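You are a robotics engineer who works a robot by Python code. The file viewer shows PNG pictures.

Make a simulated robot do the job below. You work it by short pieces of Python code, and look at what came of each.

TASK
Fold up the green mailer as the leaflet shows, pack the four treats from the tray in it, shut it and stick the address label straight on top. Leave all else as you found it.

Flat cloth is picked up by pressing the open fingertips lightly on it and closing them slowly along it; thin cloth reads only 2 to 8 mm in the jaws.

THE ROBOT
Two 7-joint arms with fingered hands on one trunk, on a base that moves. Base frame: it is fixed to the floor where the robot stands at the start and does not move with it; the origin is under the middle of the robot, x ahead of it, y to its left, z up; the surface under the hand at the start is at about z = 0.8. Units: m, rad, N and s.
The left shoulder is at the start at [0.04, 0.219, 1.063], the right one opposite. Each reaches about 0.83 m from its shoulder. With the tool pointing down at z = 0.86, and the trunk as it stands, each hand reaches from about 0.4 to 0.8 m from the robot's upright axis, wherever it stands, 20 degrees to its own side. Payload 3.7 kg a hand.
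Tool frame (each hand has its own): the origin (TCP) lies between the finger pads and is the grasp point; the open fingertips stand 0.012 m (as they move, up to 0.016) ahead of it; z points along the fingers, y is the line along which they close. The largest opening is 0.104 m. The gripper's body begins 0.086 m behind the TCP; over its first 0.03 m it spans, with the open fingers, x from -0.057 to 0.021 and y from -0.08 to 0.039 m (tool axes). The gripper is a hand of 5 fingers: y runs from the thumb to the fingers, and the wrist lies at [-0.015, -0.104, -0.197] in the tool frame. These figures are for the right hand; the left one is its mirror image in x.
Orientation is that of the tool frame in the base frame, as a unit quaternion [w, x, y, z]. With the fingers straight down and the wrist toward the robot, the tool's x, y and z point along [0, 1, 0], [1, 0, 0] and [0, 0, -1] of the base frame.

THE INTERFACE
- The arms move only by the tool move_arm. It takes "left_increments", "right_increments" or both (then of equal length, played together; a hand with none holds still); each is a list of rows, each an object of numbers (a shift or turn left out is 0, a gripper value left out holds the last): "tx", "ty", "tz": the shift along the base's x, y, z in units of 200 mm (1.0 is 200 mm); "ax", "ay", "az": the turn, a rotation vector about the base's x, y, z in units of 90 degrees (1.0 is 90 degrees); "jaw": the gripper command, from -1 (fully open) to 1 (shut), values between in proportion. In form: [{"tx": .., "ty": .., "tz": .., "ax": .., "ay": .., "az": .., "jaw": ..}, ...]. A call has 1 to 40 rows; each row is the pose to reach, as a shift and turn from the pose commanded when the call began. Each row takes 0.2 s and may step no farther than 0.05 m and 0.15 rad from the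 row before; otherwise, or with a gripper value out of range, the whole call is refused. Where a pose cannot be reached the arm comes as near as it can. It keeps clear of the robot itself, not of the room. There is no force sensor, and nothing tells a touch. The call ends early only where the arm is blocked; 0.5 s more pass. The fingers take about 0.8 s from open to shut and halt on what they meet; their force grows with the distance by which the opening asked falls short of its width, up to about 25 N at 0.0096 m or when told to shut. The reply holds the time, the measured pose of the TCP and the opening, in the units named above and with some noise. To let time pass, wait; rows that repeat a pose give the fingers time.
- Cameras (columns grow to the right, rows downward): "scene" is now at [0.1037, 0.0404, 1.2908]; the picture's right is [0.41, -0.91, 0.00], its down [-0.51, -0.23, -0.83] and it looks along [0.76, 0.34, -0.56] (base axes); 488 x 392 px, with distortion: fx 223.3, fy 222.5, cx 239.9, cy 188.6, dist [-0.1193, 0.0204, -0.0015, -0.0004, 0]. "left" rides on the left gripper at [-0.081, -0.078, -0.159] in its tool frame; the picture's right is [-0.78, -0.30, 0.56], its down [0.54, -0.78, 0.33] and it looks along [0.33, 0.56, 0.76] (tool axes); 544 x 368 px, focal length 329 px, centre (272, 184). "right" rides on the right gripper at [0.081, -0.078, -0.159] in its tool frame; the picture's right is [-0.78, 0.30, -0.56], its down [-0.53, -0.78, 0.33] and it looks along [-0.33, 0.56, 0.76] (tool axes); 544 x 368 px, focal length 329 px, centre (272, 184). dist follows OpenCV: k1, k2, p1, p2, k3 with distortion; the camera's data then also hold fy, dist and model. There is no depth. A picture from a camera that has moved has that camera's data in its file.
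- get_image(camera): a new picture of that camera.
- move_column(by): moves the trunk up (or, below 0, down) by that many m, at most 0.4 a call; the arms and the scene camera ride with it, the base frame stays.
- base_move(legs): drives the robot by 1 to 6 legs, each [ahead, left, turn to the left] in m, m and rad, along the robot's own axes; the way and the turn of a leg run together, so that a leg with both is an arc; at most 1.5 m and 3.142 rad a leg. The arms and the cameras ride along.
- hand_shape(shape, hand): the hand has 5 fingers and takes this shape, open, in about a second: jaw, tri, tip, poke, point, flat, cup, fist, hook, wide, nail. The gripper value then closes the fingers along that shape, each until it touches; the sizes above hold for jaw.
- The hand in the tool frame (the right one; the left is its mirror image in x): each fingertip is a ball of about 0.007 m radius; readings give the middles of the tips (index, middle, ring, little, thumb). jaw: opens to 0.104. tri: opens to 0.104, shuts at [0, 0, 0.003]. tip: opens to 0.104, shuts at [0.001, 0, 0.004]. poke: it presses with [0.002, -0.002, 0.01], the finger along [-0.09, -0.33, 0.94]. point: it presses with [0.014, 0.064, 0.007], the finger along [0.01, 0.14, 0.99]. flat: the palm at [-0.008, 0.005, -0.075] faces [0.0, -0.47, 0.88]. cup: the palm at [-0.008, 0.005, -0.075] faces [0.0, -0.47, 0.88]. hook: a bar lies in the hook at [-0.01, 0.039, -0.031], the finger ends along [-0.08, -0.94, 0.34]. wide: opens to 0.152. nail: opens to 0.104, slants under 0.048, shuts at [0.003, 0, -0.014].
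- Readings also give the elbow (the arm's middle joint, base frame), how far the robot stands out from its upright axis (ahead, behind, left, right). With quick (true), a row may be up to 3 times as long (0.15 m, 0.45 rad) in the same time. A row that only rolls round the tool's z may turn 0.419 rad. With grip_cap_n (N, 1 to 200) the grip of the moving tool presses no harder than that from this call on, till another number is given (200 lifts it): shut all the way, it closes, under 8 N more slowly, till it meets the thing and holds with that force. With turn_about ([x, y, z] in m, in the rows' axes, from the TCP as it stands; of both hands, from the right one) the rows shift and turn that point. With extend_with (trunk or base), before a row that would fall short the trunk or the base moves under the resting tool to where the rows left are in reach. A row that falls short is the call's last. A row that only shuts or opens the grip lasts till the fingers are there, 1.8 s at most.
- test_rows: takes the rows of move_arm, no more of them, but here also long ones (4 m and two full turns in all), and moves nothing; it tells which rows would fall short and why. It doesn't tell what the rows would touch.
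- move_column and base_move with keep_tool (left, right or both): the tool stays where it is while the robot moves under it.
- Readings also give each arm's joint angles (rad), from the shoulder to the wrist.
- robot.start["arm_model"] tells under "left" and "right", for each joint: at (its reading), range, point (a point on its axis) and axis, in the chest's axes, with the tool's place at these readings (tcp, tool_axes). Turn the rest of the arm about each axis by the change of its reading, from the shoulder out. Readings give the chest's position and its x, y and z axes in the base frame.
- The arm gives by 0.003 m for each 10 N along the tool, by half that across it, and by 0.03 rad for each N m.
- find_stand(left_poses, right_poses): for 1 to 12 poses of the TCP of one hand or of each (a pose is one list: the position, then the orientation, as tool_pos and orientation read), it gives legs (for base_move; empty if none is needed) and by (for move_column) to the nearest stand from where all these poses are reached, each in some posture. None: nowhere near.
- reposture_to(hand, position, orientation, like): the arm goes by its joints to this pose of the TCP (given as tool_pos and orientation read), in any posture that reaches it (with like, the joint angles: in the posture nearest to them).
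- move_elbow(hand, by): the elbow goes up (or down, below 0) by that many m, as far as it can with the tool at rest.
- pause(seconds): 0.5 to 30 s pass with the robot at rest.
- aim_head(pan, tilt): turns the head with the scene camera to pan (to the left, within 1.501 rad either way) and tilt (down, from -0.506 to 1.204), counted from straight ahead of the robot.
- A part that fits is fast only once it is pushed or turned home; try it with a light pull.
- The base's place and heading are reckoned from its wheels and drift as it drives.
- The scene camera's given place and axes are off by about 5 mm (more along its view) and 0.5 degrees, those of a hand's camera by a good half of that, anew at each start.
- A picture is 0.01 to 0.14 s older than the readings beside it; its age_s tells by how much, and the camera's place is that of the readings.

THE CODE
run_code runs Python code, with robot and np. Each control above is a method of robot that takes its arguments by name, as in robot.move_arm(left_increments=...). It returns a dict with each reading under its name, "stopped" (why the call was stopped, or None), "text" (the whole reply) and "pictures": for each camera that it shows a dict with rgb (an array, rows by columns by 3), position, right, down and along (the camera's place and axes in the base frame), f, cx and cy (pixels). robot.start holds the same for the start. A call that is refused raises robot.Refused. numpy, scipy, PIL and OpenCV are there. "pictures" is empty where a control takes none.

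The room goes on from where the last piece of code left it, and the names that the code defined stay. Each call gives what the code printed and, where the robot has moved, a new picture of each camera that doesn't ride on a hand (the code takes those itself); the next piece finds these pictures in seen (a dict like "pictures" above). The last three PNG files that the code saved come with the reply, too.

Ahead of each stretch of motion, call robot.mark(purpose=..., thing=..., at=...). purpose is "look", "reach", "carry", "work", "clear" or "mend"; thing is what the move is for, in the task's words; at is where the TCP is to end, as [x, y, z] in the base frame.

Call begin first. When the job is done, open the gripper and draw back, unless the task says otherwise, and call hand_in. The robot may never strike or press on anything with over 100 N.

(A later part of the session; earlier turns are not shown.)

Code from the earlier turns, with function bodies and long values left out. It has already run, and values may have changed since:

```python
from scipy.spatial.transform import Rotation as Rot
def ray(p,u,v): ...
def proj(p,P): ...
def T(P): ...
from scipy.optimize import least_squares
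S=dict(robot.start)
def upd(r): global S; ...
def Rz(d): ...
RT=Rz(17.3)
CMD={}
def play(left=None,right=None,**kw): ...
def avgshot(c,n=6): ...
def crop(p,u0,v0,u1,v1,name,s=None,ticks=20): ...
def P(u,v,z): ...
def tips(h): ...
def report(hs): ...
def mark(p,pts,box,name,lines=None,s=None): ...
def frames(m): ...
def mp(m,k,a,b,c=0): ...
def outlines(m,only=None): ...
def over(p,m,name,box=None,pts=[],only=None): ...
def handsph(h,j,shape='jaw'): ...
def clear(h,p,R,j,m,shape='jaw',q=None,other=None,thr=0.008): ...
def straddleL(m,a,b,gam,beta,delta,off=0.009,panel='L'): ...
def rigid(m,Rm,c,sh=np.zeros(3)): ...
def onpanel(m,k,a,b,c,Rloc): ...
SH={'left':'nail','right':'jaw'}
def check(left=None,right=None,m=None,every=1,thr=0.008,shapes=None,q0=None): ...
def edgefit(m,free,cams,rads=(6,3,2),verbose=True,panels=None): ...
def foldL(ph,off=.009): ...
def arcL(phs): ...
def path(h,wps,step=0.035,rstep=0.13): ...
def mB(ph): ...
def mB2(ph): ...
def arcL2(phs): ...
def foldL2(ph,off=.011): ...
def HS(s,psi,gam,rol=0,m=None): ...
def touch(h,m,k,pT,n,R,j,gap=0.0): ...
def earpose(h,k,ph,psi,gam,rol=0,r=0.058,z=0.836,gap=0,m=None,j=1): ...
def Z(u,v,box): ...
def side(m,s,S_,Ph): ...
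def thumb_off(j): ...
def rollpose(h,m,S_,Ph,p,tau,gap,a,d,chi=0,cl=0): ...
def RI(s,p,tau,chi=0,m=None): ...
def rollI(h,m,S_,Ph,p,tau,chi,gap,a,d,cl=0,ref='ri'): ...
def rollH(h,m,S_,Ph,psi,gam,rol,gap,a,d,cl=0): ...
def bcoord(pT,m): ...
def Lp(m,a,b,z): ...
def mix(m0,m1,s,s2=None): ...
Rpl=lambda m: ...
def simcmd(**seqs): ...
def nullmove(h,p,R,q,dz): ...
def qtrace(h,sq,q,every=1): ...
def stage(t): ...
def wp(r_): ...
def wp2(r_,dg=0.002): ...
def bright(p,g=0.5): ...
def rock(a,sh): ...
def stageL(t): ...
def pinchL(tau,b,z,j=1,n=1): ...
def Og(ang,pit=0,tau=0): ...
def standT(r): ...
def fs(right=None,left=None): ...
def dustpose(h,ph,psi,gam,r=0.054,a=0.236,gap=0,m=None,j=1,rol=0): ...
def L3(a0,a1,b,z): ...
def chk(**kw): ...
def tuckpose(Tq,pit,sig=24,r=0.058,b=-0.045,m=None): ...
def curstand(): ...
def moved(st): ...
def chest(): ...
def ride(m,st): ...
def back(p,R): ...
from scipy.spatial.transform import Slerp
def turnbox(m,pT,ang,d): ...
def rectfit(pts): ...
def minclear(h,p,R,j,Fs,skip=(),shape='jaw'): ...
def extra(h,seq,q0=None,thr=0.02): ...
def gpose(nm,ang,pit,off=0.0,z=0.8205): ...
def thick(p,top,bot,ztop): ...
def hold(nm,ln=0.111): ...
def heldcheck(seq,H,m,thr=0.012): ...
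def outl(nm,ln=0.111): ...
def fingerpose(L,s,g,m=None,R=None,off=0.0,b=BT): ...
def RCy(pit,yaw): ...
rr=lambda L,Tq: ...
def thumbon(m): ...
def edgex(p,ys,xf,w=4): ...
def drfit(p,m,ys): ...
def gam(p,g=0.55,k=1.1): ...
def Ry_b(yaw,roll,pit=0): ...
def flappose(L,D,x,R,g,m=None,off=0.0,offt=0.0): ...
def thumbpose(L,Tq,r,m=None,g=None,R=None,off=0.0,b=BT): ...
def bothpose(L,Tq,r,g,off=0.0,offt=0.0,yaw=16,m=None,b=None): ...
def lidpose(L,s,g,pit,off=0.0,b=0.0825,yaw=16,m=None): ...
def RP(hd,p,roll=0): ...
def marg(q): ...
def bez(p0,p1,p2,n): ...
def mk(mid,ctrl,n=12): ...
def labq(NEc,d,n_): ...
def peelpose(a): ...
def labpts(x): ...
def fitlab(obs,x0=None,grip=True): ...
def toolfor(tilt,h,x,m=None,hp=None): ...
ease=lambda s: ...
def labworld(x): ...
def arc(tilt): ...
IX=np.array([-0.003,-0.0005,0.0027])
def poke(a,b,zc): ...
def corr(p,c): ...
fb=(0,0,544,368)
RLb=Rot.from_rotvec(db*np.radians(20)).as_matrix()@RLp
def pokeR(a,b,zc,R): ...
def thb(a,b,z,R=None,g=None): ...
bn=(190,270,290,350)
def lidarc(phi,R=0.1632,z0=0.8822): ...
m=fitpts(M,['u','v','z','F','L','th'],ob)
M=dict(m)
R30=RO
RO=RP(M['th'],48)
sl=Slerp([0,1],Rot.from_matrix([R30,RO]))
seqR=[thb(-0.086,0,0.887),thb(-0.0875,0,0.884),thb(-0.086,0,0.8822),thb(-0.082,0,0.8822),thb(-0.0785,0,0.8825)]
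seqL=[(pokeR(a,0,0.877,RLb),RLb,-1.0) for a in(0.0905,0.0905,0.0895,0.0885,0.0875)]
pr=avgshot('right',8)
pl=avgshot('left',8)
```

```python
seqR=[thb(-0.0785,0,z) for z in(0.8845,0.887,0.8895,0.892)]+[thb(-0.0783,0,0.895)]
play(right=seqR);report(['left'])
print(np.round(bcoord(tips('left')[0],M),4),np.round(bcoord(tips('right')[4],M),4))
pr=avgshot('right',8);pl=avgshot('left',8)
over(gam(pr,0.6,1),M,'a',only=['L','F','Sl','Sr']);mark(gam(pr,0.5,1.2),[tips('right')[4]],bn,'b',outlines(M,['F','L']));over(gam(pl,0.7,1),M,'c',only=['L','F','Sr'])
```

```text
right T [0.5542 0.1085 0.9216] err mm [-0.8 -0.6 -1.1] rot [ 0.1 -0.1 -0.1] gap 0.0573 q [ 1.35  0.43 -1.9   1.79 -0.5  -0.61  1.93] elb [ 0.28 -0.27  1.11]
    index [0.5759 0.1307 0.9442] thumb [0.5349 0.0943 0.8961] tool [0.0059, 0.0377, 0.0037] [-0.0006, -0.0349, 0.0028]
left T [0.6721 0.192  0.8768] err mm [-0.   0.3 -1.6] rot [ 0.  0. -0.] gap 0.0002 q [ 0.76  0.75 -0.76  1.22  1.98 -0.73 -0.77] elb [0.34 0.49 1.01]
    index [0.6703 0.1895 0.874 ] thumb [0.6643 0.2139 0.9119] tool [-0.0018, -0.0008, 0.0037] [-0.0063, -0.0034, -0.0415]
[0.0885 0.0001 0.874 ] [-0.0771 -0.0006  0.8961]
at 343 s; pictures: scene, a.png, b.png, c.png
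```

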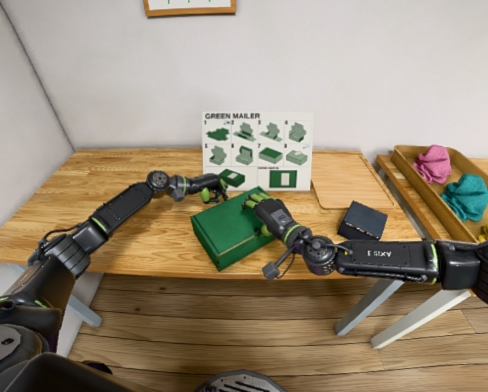

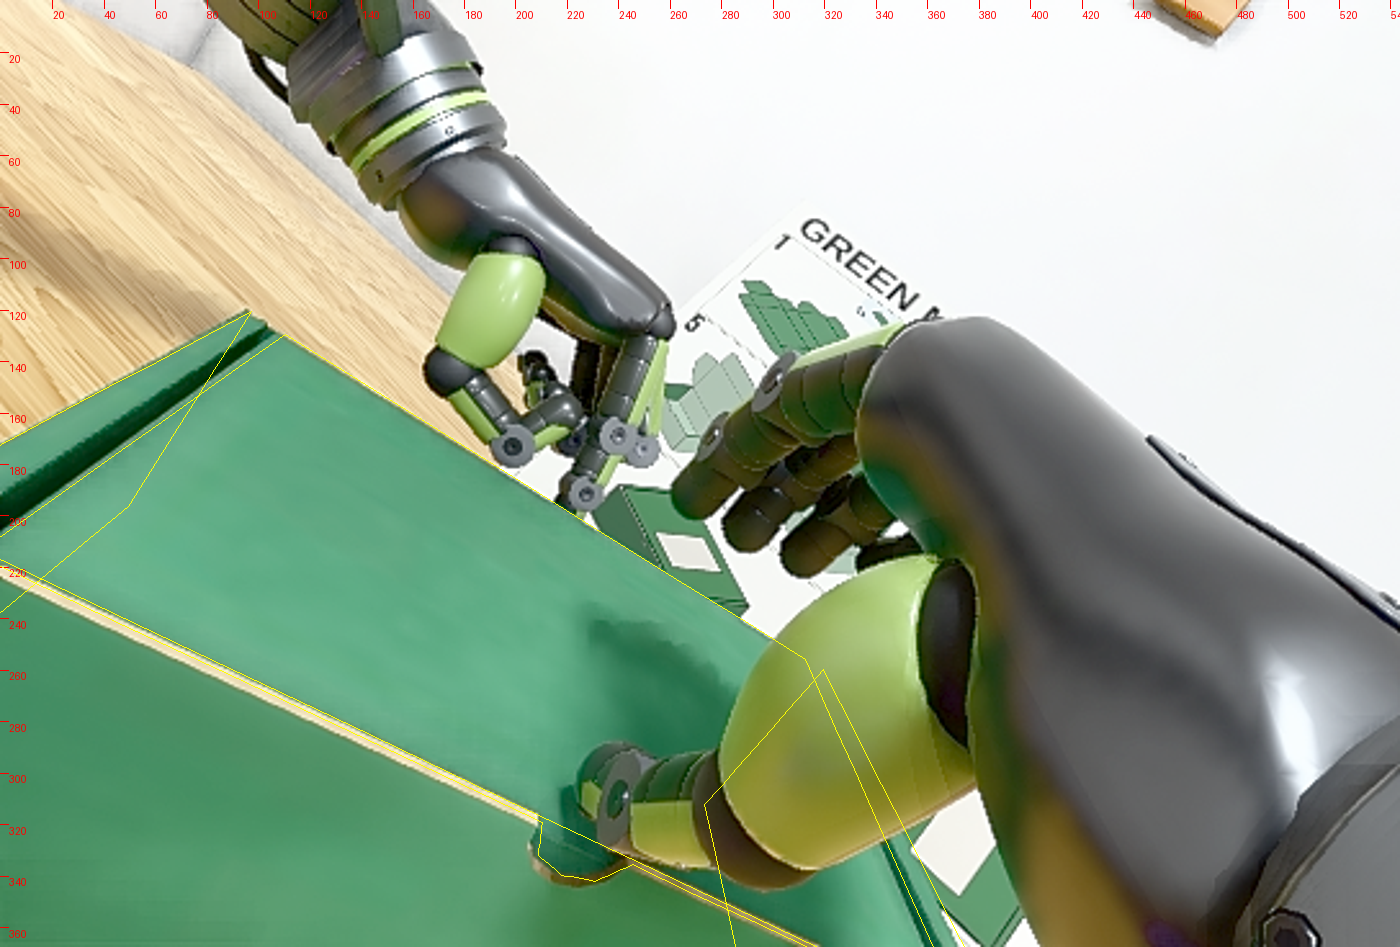

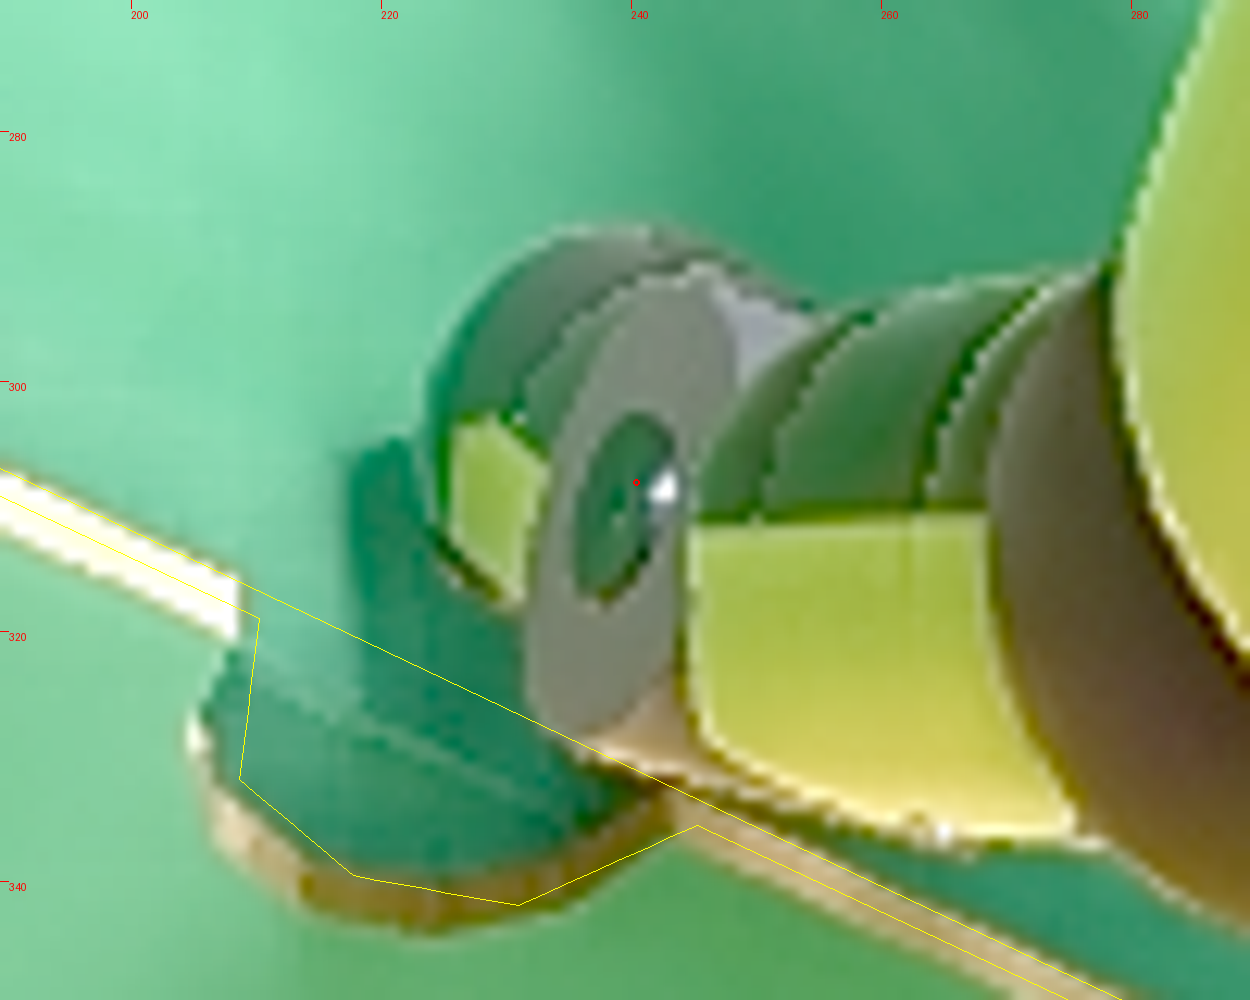

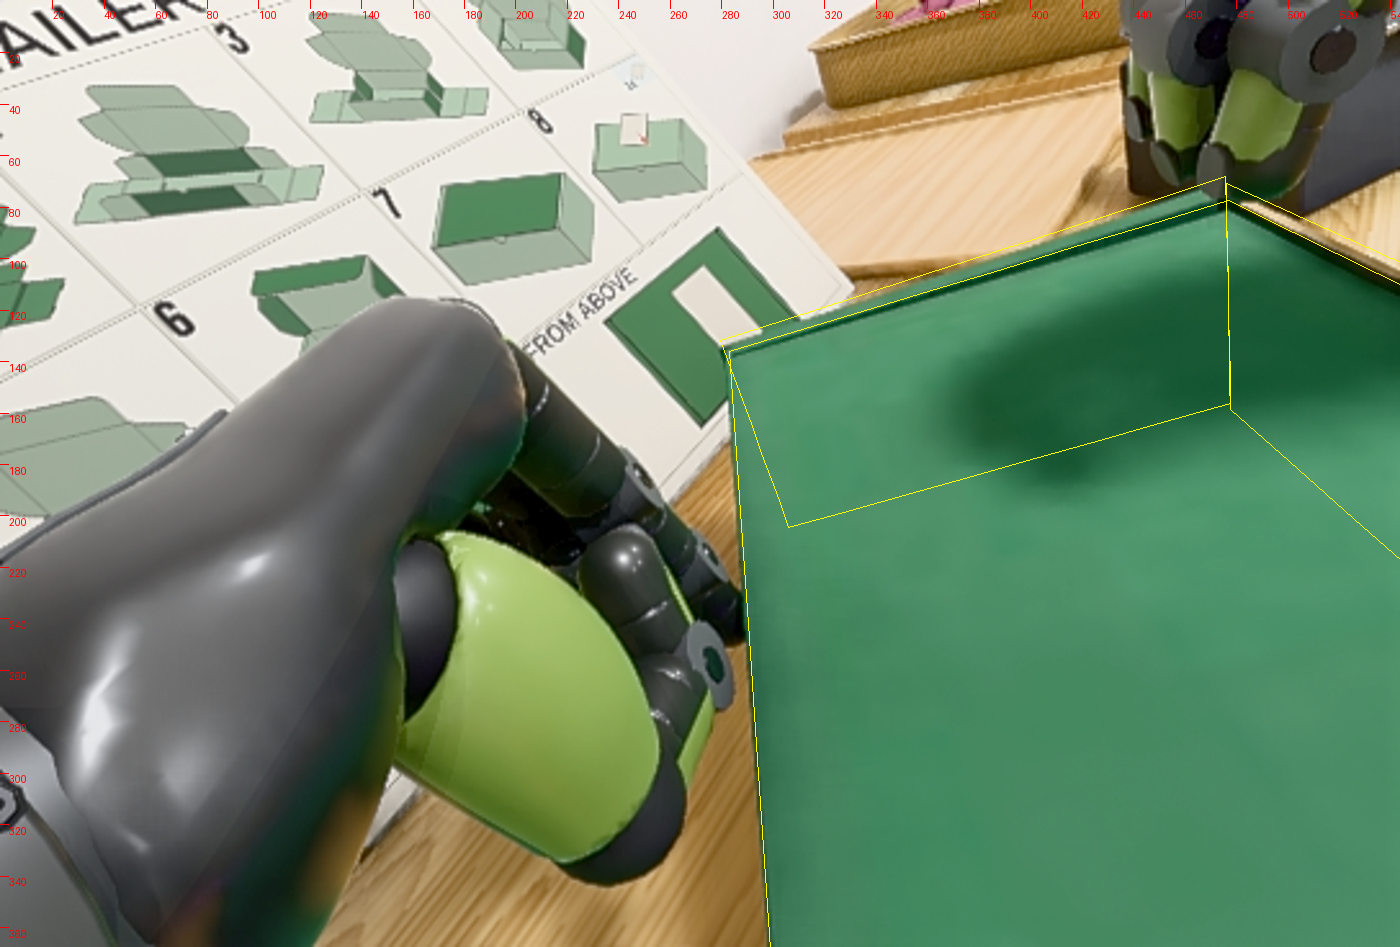

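```python
_handsph0=handsph if '_handsph0' not in globals() else _handsph0
def handsph(h,j,shape='jaw'):
    if shape!='poke':return _handsph0(h,j,shape)
    L=[]
    def chain(nm,pts,rs):
        for a,b,r0,r1 in zip(pts[:-1],pts[1:],rs[:-1],rs[1:]):
            for s in np.linspace(0,1,4)[:-1]:L.append((nm if (s==0 and a is pts[0]) else nm+'_',np.array(a)+(np.array(b)-a)*s,r0+(r1-r0)*s))
        L.append((nm+'_',np.array(pts[-1]),rs[-1]))
    chain('ix',[[.003,0,.003],[.0045,.006,-.0135],[.007,.015,-.038],[.010,.029,-.081]],[.007,.008,.009,.012])
    for nm,x,xk,z in[('mi',-.009,-.010,0),('ri',-.026,-.028,-.006),('li',-.04,-.046,-.014)]:chain(nm+'c',[[x,-.004,z-.047],[x,.006,z-.032],[x,.032,z-.029],[xk,.029,z/2-.081]],[.007,.008,.009,.012])
    chain('th',[[.006,-.003,-.0415],[.006,-.023,-.028],[.004,-.045,-.054],[0,-.044,-.075],[0,-.05,-.10]],[.008,.010,.012,.02,.021])
    for x in(.004,-.018,-.040):chain('palm_',[[x,.021,-.088],[x*.8-.003,-.045,-.125]],[.018,.021])
    chain('wr_',[[-.015,-.055,-.135],[-.015,-.08,-.165],[-.015,-.104,-.197]],[.03,.036,.05])
    chain('cam_',[[.081,-.078,-.159],[.05,-.085,-.175],[0,-.09,-.18]],[.024,.012,.012])
    C=np.array([l[1] for l in L]);C[:,0]*=1 if h=='right' else -1
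    return [l[0] for l in L],C,np.array([l[2] for l in L])
SH['left']='poke'
ft=np.array([-0.09,-0.33,0.94]);ft/=np.linalg.norm(ft);IXR=np.array([0.003,-0.0005,0.0027])
def fingerR(slope,roll,yaw=0,m=None):
    m=m or M;y=np.array([0,1.,0]);y-=ft*(y@ft);y/=np.linalg.norm(y);Ft=np.c_[np.cross(y,ft),y,ft]
    return RP(m['th']+yaw,slope)@Rz(roll)@Ft.T
def fing(a,b,z,R):return (Lp(M,a,b,z)-R@IXR,R,-1.0)
mw=dict(M,F=85.5,B=85.5,L=96.5)
for slope,roll,yaw in[(53,0,0),(53,55,0),(53,55,15),(53,80,20),(53,-55,0)]:
    R=fingerR(slope,roll,yaw);print(slope,roll,yaw,'x',np.round(bcoord(T(R[:,0])+[M['u'],M['v'],0],M),2),'cam',np.round(bcoord(T(fing(-0.076,0,0.874,R)[0]+R@[.081,-.078,-.159]),M),3),'rot',np.degrees(Rot.from_matrix(R@RO.T).magnitude()).round())
    check(right=[fing(-0.076,0,0.874,R),fing(-0.05,0,0.96,R)],m=mw,thr=0.008,shapes={'right':'poke'})
```

```text
53 0 0 x [-0.08  1.    0.05] cam [-0.259  0.062  0.903] rot 15.0
r 0 [0.536 0.092 0.876]   F:ix_ -0,ix 3 | L:ix 1,ix_ 1 | T:ix -2,ix_ 1
r 1 [0.557 0.107 0.962]  [ 1.05  0.51 -1.57  1.75 -1.02 -0.42  2.16] 
53 55 0 x [0.58 0.6  0.55] cam [-0.175  0.141  0.967] rot 56.0
r 0 [0.533 0.092 0.874]   F:ix_ -1,ix 3,th_ 5 | L:ix 1,ix_ 1 | T:ix -2,ix_ 1
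r 1 [0.555 0.107 0.96 ]  [ 0.94  0.18 -1.53  1.84 -0.5  -1.48  2.07] 
53 55 15 x [0.41 0.73 0.55] cam [-0.208  0.111  0.967] rot 45.0
r 0 [0.534 0.092 0.874]   F:ix_ -1,ix 3 | L:ix 1,ix_ 1 | T:ix -2,ix_ 1
r 1 [0.556 0.106 0.96 ]  [ 1.01  0.35 -1.56  1.9  -0.43 -1.15  2.11] 
53 80 20 x [0.61 0.44 0.66] cam [-0.169  0.112  1.004] rot 64.0
r 0 [0.533 0.092 0.874]   F:ix_ -2,ix 3,th_ 4,mic_ 7 | L:ix_ 1,ix 1 | T:ix -2,ix_ 1
r 1 [0.555 0.107 0.96 ]  [ 1.01  0.21 -1.48  1.88 -0.2  -1.48  2.17] 
53 -55 0 x [-0.72  0.55 -0.43] cam [-0.256 -0.07   0.905] rot 58.0
r 0 [0.537 0.094 0.877]   F:ix_ -1,ix 3,th_ 5 | L:ix 1,ix_ 1 | T:ix -2,ix_ 1
r 1 [0.558 0.109 0.963]  [ 0.98  0.28 -0.99  1.24 -1.    0.98  1.42]
at 343 s; pictures: none, as the robot has not moved
```

```python
RF_=fingerR(55,65,8)
robot.mark(purpose='mend',thing='lid of the mailer, to look for the address label inside',at=[float(x) for x in fing(-0.0775,0,0.8825,RF_)[0]])
r=upd(robot.hand_shape(shape='poke',hand='right'));print(r['stopped'],S['right_fingertips']);SH['right']='poke';CMD['right']['j']=-1.0
c0=bcoord(T(CMD['right']['p']+RO@IXR),M);print(c0)
n=8;sl=Slerp([0,1],Rot.from_matrix([RO,RF_]));pts=bez(c0,np.array([-0.092,0,0.915]),np.array([-0.089,0,0.888]),n)
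seqR=[fing(*pts[i],sl((i+1)/n).as_matrix()) for i in range(n)]+[fing(-0.087,0,0.8832,RF_),fing(-0.083,0,0.8828,RF_),fing(-0.080,0,0.8828,RF_),fing(-0.0772,0,0.8828,RF_)]
seqL=[(pokeR(a,0,0.877,RLb),RLb,-1.0) for a in(0.092,0.0958)]
check(right=seqR,m=M,thr=0.004)
play(left=seqL,right=seqR)
print(np.round(bcoord(tips('left')[0],M),4),np.round(bcoord(tips('right')[0],M),4))
pr=avgshot('right',8);pl=avgshot('left',8);bn=(210,190,330,290)
over(gam(pr,0.6,1),M,'a',only=['L','F','Sl','Sr']);mark(gam(pr,0.5,1.2),[tips('right')[0]],bn,'b',outlines(M,['F','L']));over(gam(pl,0.7,1),M,'c',only=['L','F','Sr'])
```

```text
None [[0.0015, 0.0035, 0.004], [-0.0101, -0.0032, -0.0422], [-0.0256, -0.0076, -0.0511], [-0.0402, -0.0089, -0.0571], [0.0103, 0.0, -0.0382]]
[-0.0506  0.003   0.9203]
r 7 [0.523 0.084 0.888]   L:ix 4 | T:ix 4
r 8 [0.524 0.086 0.883]   F:ix 0 | L:ix 1 | T:ix 1
r 9 [0.528 0.088 0.883]   F:ix -2,ix_ 2 | L:ix -3,ix_ 1 | T:ix -3,ix_ 1
r 10 [0.53  0.09  0.883]   F:ix -2,ix_ 1 | L:ix -6,ix_ -2 | T:ix -6,ix_ -2
r 11 [0.532 0.091 0.883]  [ 0.85  0.25 -1.61  1.8  -0.52 -1.43  2.22] F:ix -1,ix_ 1 | L:ix -7,ix_ -4 | T:ix -8,ix_ -4
left T [0.6786 0.1963 0.8784] err mm [-0.3 -0.1 -0. ] rot [0. 0. 0.] gap 0.0002 q [ 0.77  0.74 -0.75  1.17  1.99 -0.76 -0.8 ] elb [0.35 0.49 1.02]
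    index [0.6759 0.1943 0.8758] thumb [0.6707 0.2182 0.9135] tool [-0.0022, -0.0016, 0.0032] [-0.0063, -0.0034, -0.0415]
right T [0.5309 0.09   0.8833] err mm [-1.4 -1.2  0.3] rot [-0.1 -0.2 -0.3] gap 0.0 q [ 0.88  0.26 -1.65  1.81 -0.51 -1.44  2.26] elb [ 0.25 -0.21  0.98]
    index [0.5342 0.0929 0.8824] thumb [0.5012 0.0834 0.9118] tool [0.0024, 0.0002, 0.0038] [0.0057, -0.0023, -0.0412]
[0.0959 0.0008 0.8758] [-0.0784 -0.0013  0.8824]
at 347 s; pictures: scene, a.png, b.png, c.png
```

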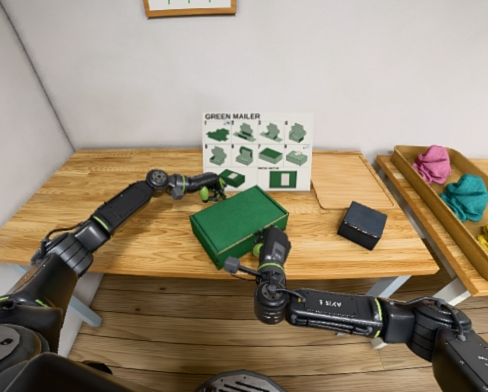

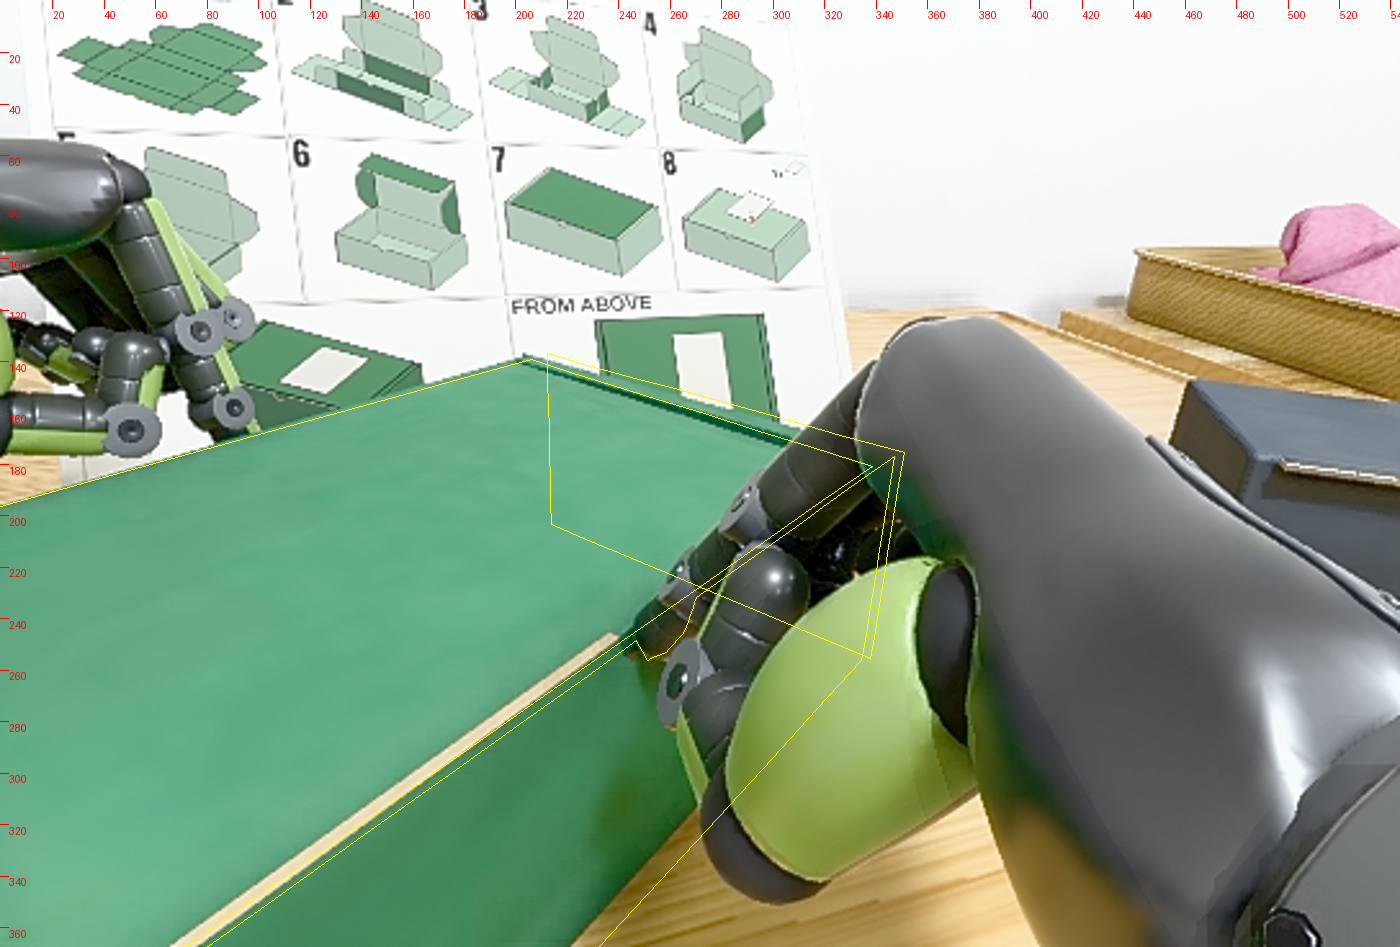

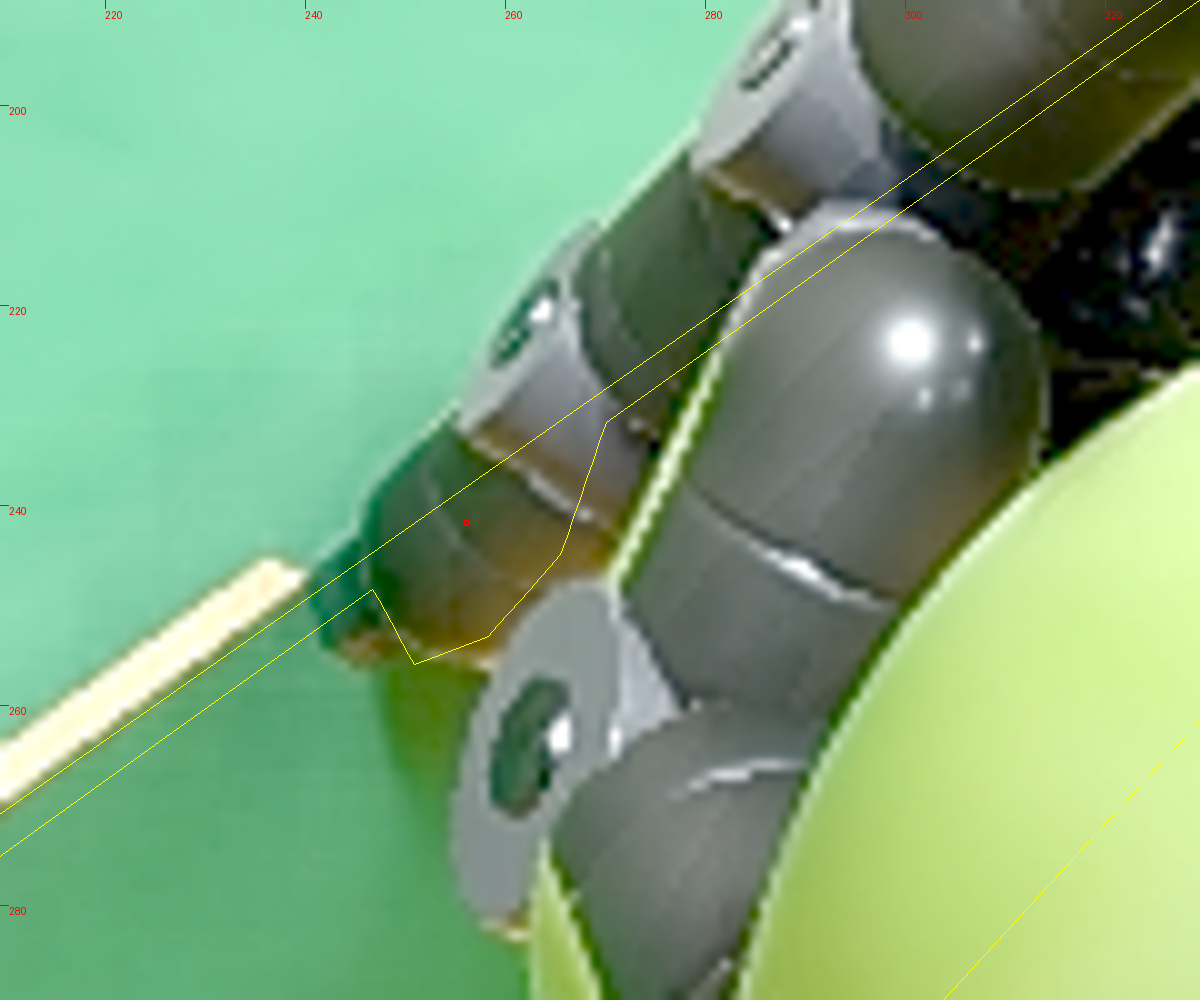

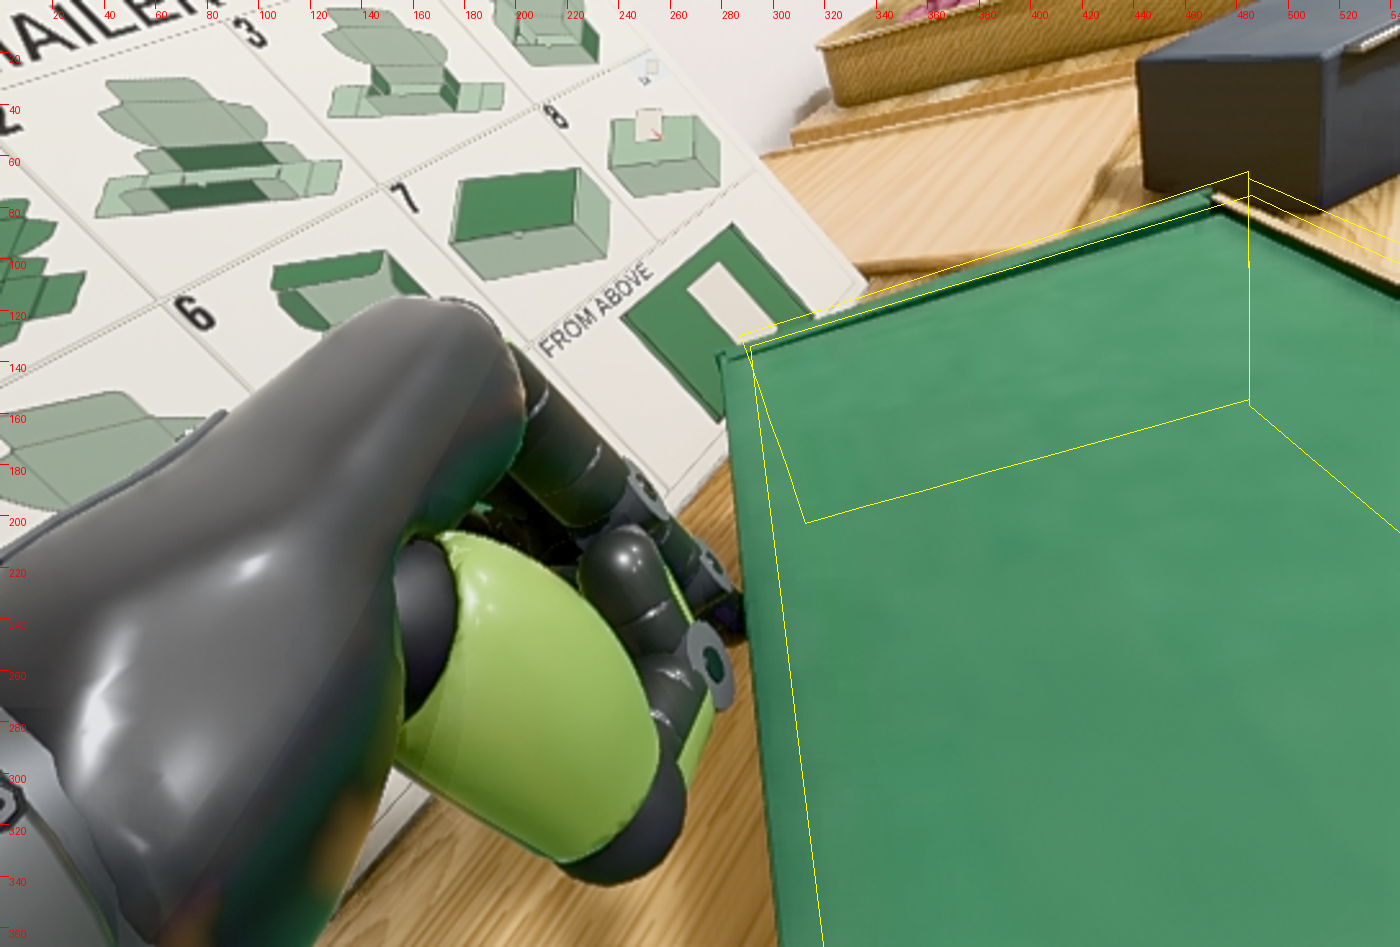

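```python
pr=avgshot('right',12);pl=avgshot('left',12)
b1=(225,220,285,270);b2=(450,55,544,125);b3=(265,120,325,170)
crop(gam(pr,0.55,1.15),*b1,'a',ticks=10);crop(gam(pl,0.6,1.1),*b2,'b',ticks=10);crop(gam(pl,0.6,1.1),*b3,'c',ticks=10)
```

```text
at 347 s; pictures: a.png, b.png, c.png
```

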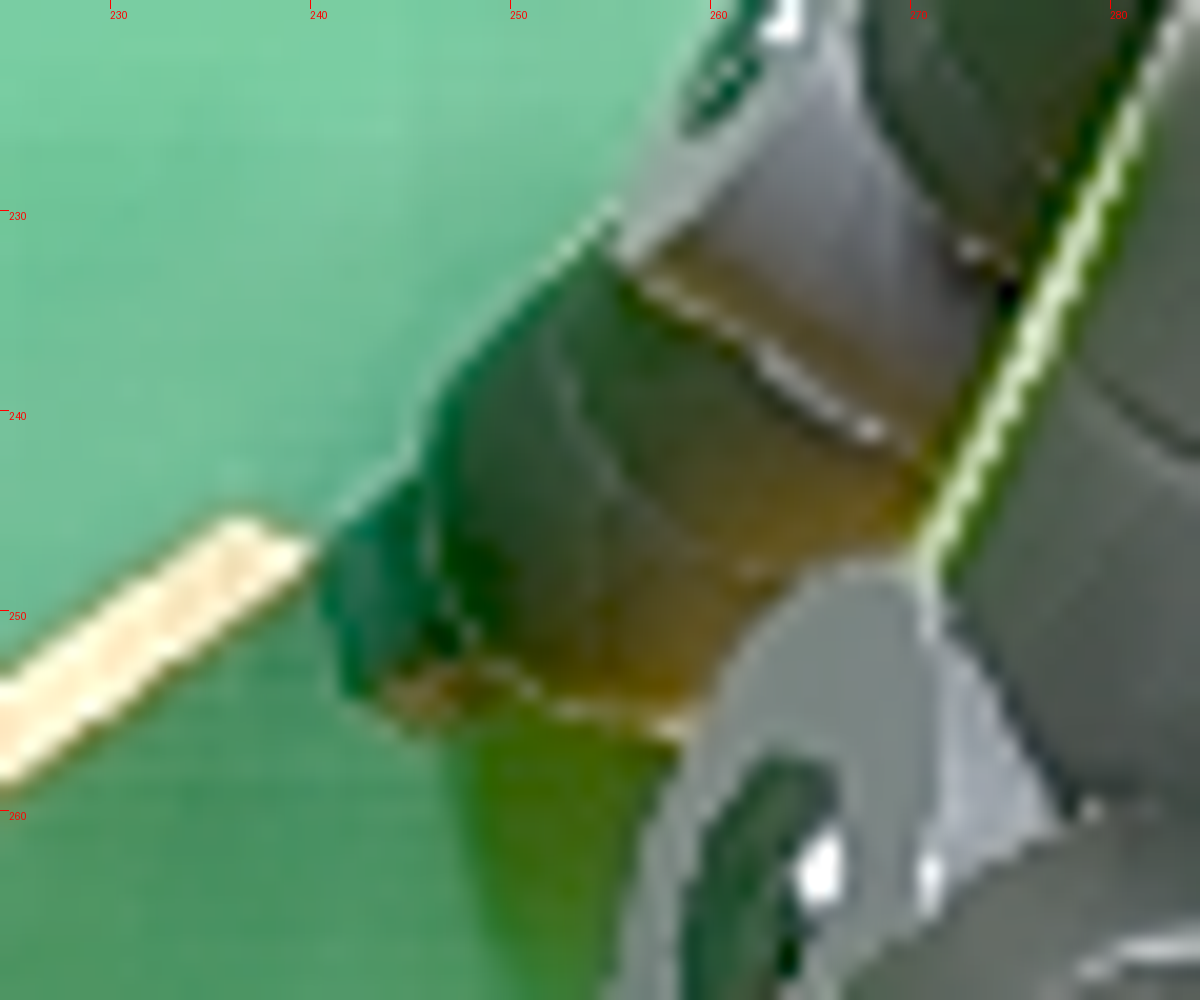

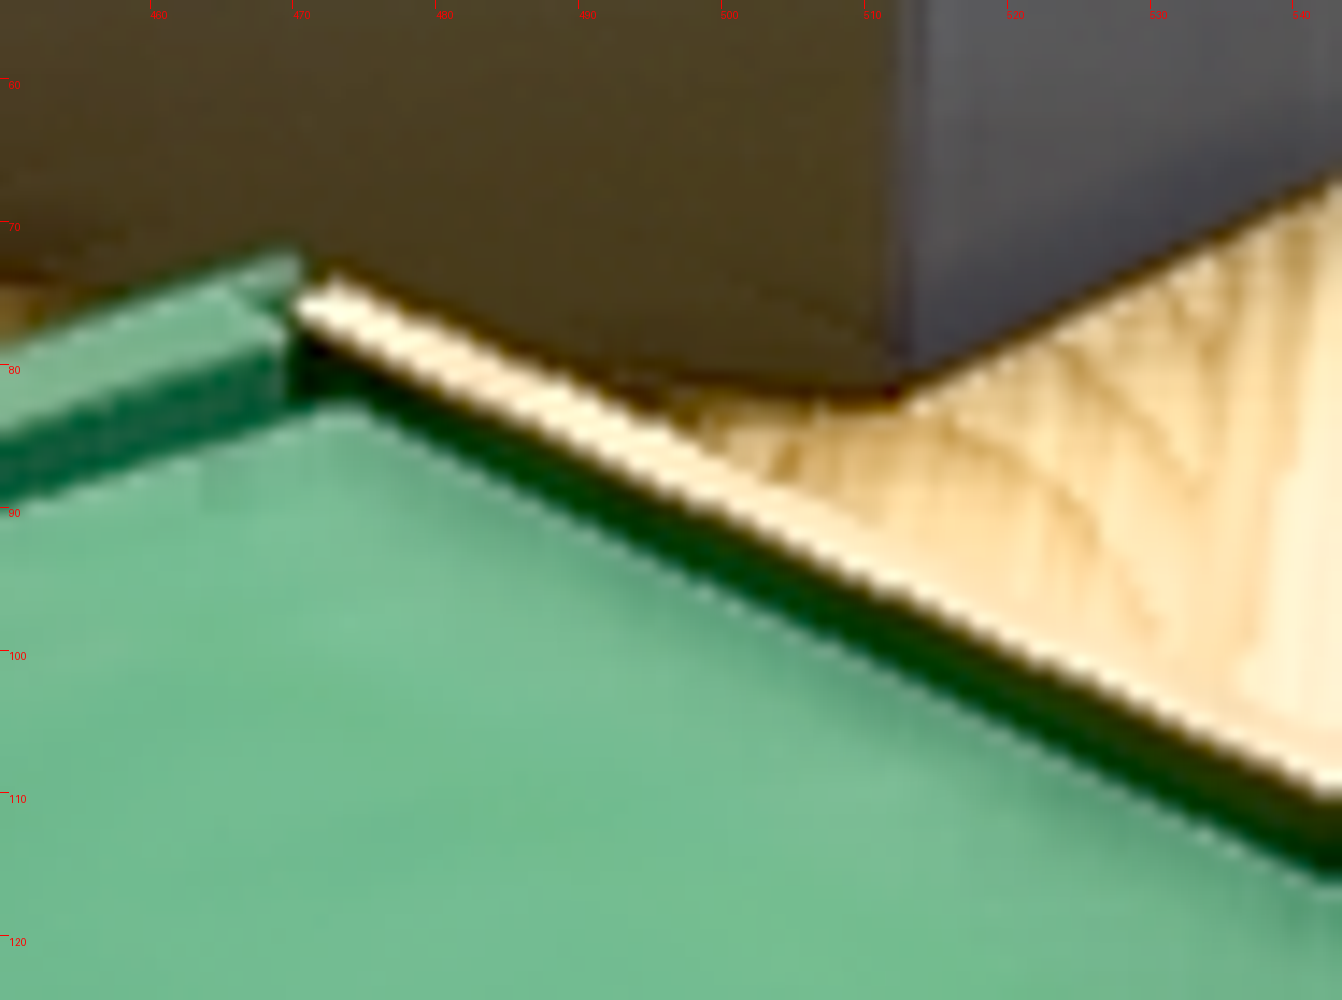

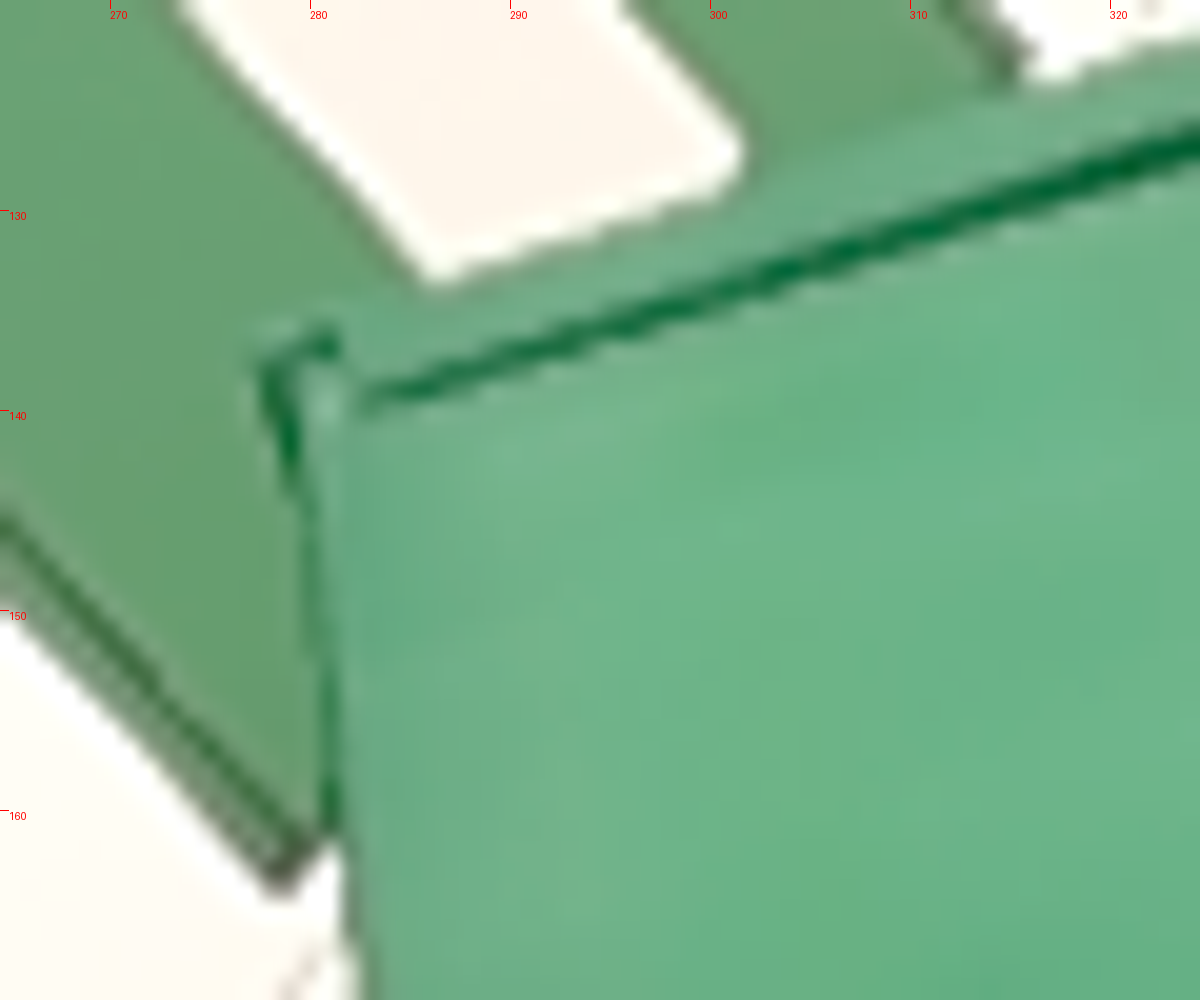

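```python
def fit3(m,free,obs):
    sc=np.array([0.001 if k in 'uvz' else 1. for k in free]);x0=np.array([m[k] for k in free],float)
    def f(x):
        mm=dict(m,**dict(zip(free,x0+x*sc)));F=frames(mm);r=[]
        for p,k,a,b,(u,v) in obs:
            R,t=F[k]
            if b is None:r+=list(proj(p,RT@(R@np.array(a)+t))-[u,v])
            else:o=T(p['position']);n=np.cross(R@np.array(a)+t-o,R@np.array(b)+t-o);r.append(p['f']*(T(ray(p,u,v))@n)/np.linalg.norm(n))
        return np.r_[r,x*0.02]
    s=least_squares(f,np.zeros(len(free)));mm=dict(m,**dict(zip(free,x0+s.x*sc)));print({k:round(float(mm[k]),4) for k in free},np.round(s.fun[:-len(free)],1));return mm
tk=-0.0013
LE=((0.324,-.1,tk),(0.324,.1,tk));FT=((-0.1643,-.1,0),(-0.1643,.1,0));HE=((0.1643,-.1,tk),(0.1643,.1,tk))
ob=[(pr,'F',(-0.1643,0.011,0),None,Z(280,530,b1)),(pr,'F',*FT,Z(178,947,fb)),(pr,'L',*LE,Z(400,478,b1)),(pr,'L',*HE,Z(0,503,fb)),(pr,'L',*HE,Z(500,362,fb)),(pr,'Sr',(0.083,-0.2135,0),None,Z(527,354,fb)),
(pr,'base',(-0.0823,-.1,tk),(-0.0823,.1,tk),Z(572,947,fb)),(pr,'base',(-0.0823,-.1,tk),(-0.0823,.1,tk),Z(695,815,fb)),
(pl,'F',(-0.1643,-0.1255,0),None,Z(318,293,b2)),(pl,'F',*FT,Z(1342,772,b2)),(pl,'L',(0.324,-0.1175,tk),None,Z(345,402,b2)),(pl,'L',*LE,Z(1342,880,b2)),(pl,'Sr',(-0.083,-0.2135,0),None,Z(302,255,b2)),(pl,'Sr',(0.083,-0.2135,0),None,Z(255,335,b3)),(pl,'L',*HE,Z(360,1000,b3)),(pl,'L',*HE,Z(778,947,fb))]
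m=fit3(M,['u','v','z','th','F','B','L'],ob)
for nm,x in[('wall top',mp(m,'F',-0.1643,0)),('lid edge',mp(m,'L',0.324,0,tk)),('hinge',mp(m,'L',0.1655,0)),('ixR',tips('right')[0]),('ixL',tips('left')[0])]:print(nm,np.round(bcoord(x,m),4))
```

```text
{'u': 0.6044, 'v': 0.1438, 'z': 0.8001, 'th': 35.896, 'F': 88.9714, 'B': 91.7001, 'L': 90.3445} [ 0.1  0.3 -0.2 -0.6 -0.8 -0.2  0.1 -0.1  0.7  0.2  0.   0.2  0.1  0.3  0.1 -0.5 -0.5  0.2 -0.4 -0.1  0.8  0.1]
wall top [-0.0825  0.      0.8834]
lid edge [-0.08   -0.      0.8802]
hinge [ 0.0785 -0.      0.8845]
ixR [-0.0867 -0.      0.8824]
ixL [ 0.0876 -0.001   0.8758]
at 347 s; pictures: none, as the robot has not moved
```

```python
M=dict(m);da=P(np.cos(np.radians(M['th'])),np.sin(np.radians(M['th'])),0);db=np.cross([0,0,1],da)
cR=bcoord(T(CMD['right']['p']+RF_@IXR),M);cL=bcoord(T(CMD['left']['p']+RLb@IX),M);print(cR,cL)
seqR=[fing(cR[0]-0.002,0.001,0.8815,RF_),fing(cR[0]-0.0015,0.001,0.8794,RF_),fing(cR[0]+0.001,0.001,0.8792,RF_),fing(cR[0]+0.0035,0.001,0.8792,RF_)]
seqL=[(pokeR(cL[0]+d,cL[1],0.877,RLb),RLb,-1.0) for d in(0,0,-0.001,-0.0025)]
play(left=seqL,right=seqR);print(np.round(bcoord(tips('left')[0],M),4),np.round(bcoord(tips('right')[0],M),4))
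pr=avgshot('right',8);crop(gam(pr,0.55,1.15),*b1,'a',ticks=10)
seqR=[fing(cR[0]+0.0035,0.001,z,RF_) for z in(0.8805,0.882,0.8835,0.885)]
play(right=seqR);report(['left']);print(np.round(bcoord(tips('left')[0],M),4),np.round(bcoord(tips('right')[0],M),4))
pr=avgshot('right',8);crop(gam(pr,0.55,1.15),*b1,'b',ticks=10);over(gam(pr,0.6,1),M,'c',only=['L','F','Sl','Sr'])
```

```text
[-0.0854  0.0013  0.8828] [ 0.0875 -0.0018  0.877 ]
left T [0.6787 0.1961 0.8787] err mm [1.8 1.2 0.3] rot [ 0.1 -0.3  0.2] gap 0.0002 q [ 0.77  0.74 -0.75  1.17  1.99 -0.75 -0.8 ] elb [0.35 0.49 1.02]
    index [0.6784 0.1926 0.8772] thumb [0.6707 0.218  0.9138] tool [-0.0017, 0.0014, 0.0032] [-0.0063, -0.0034, -0.0415]
right T [0.5325 0.089  0.8821] err mm [-2.8 -4.1  2.7] rot [ 0.  -0.4 -0.5] gap 0.0 q [ 0.89  0.25 -1.66  1.79 -0.51 -1.45  2.27] elb [ 0.24 -0.21  0.98]
    index [0.5353 0.0911 0.8821] thumb [0.5026 0.0825 0.9104] tool [0.0022, 0.0008, 0.0027] [0.0057, -0.0023, -0.0412]
[ 0.0886 -0.0039  0.8772] [-0.0868 -0.0022  0.8821]
right T [0.5346 0.0894 0.8841] err mm [-0.7 -3.7 -1.1] rot [-0.2  0.1 -0.5] gap 0.0 q [ 0.89  0.25 -1.65  1.8  -0.5  -1.45  2.26] elb [ 0.25 -0.21  0.98]
    index [0.5366 0.0913 0.884 ] thumb [0.505  0.083  0.9127] tool [0.0019, 0.0003, 0.0021] [0.0057, -0.0023, -0.0412]
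left T [0.6789 0.1966 0.8788] err mm [2.  1.7 0.4] rot [ 0.1 -0.   0.1] gap 0.0002 q [ 0.77  0.74 -0.75  1.18  1.98 -0.75 -0.79] elb [0.35 0.49 1.01]
    index [0.6785 0.193  0.8773] thumb [0.671  0.2185 0.9139] tool [-0.0017, 0.0014, 0.0032] [-0.0063, -0.0034, -0.0415]
[ 0.089  -0.0036  0.8773] [-0.0856 -0.0027  0.884 ]
at 350 s; pictures: scene, a.png, b.png, c.png
```

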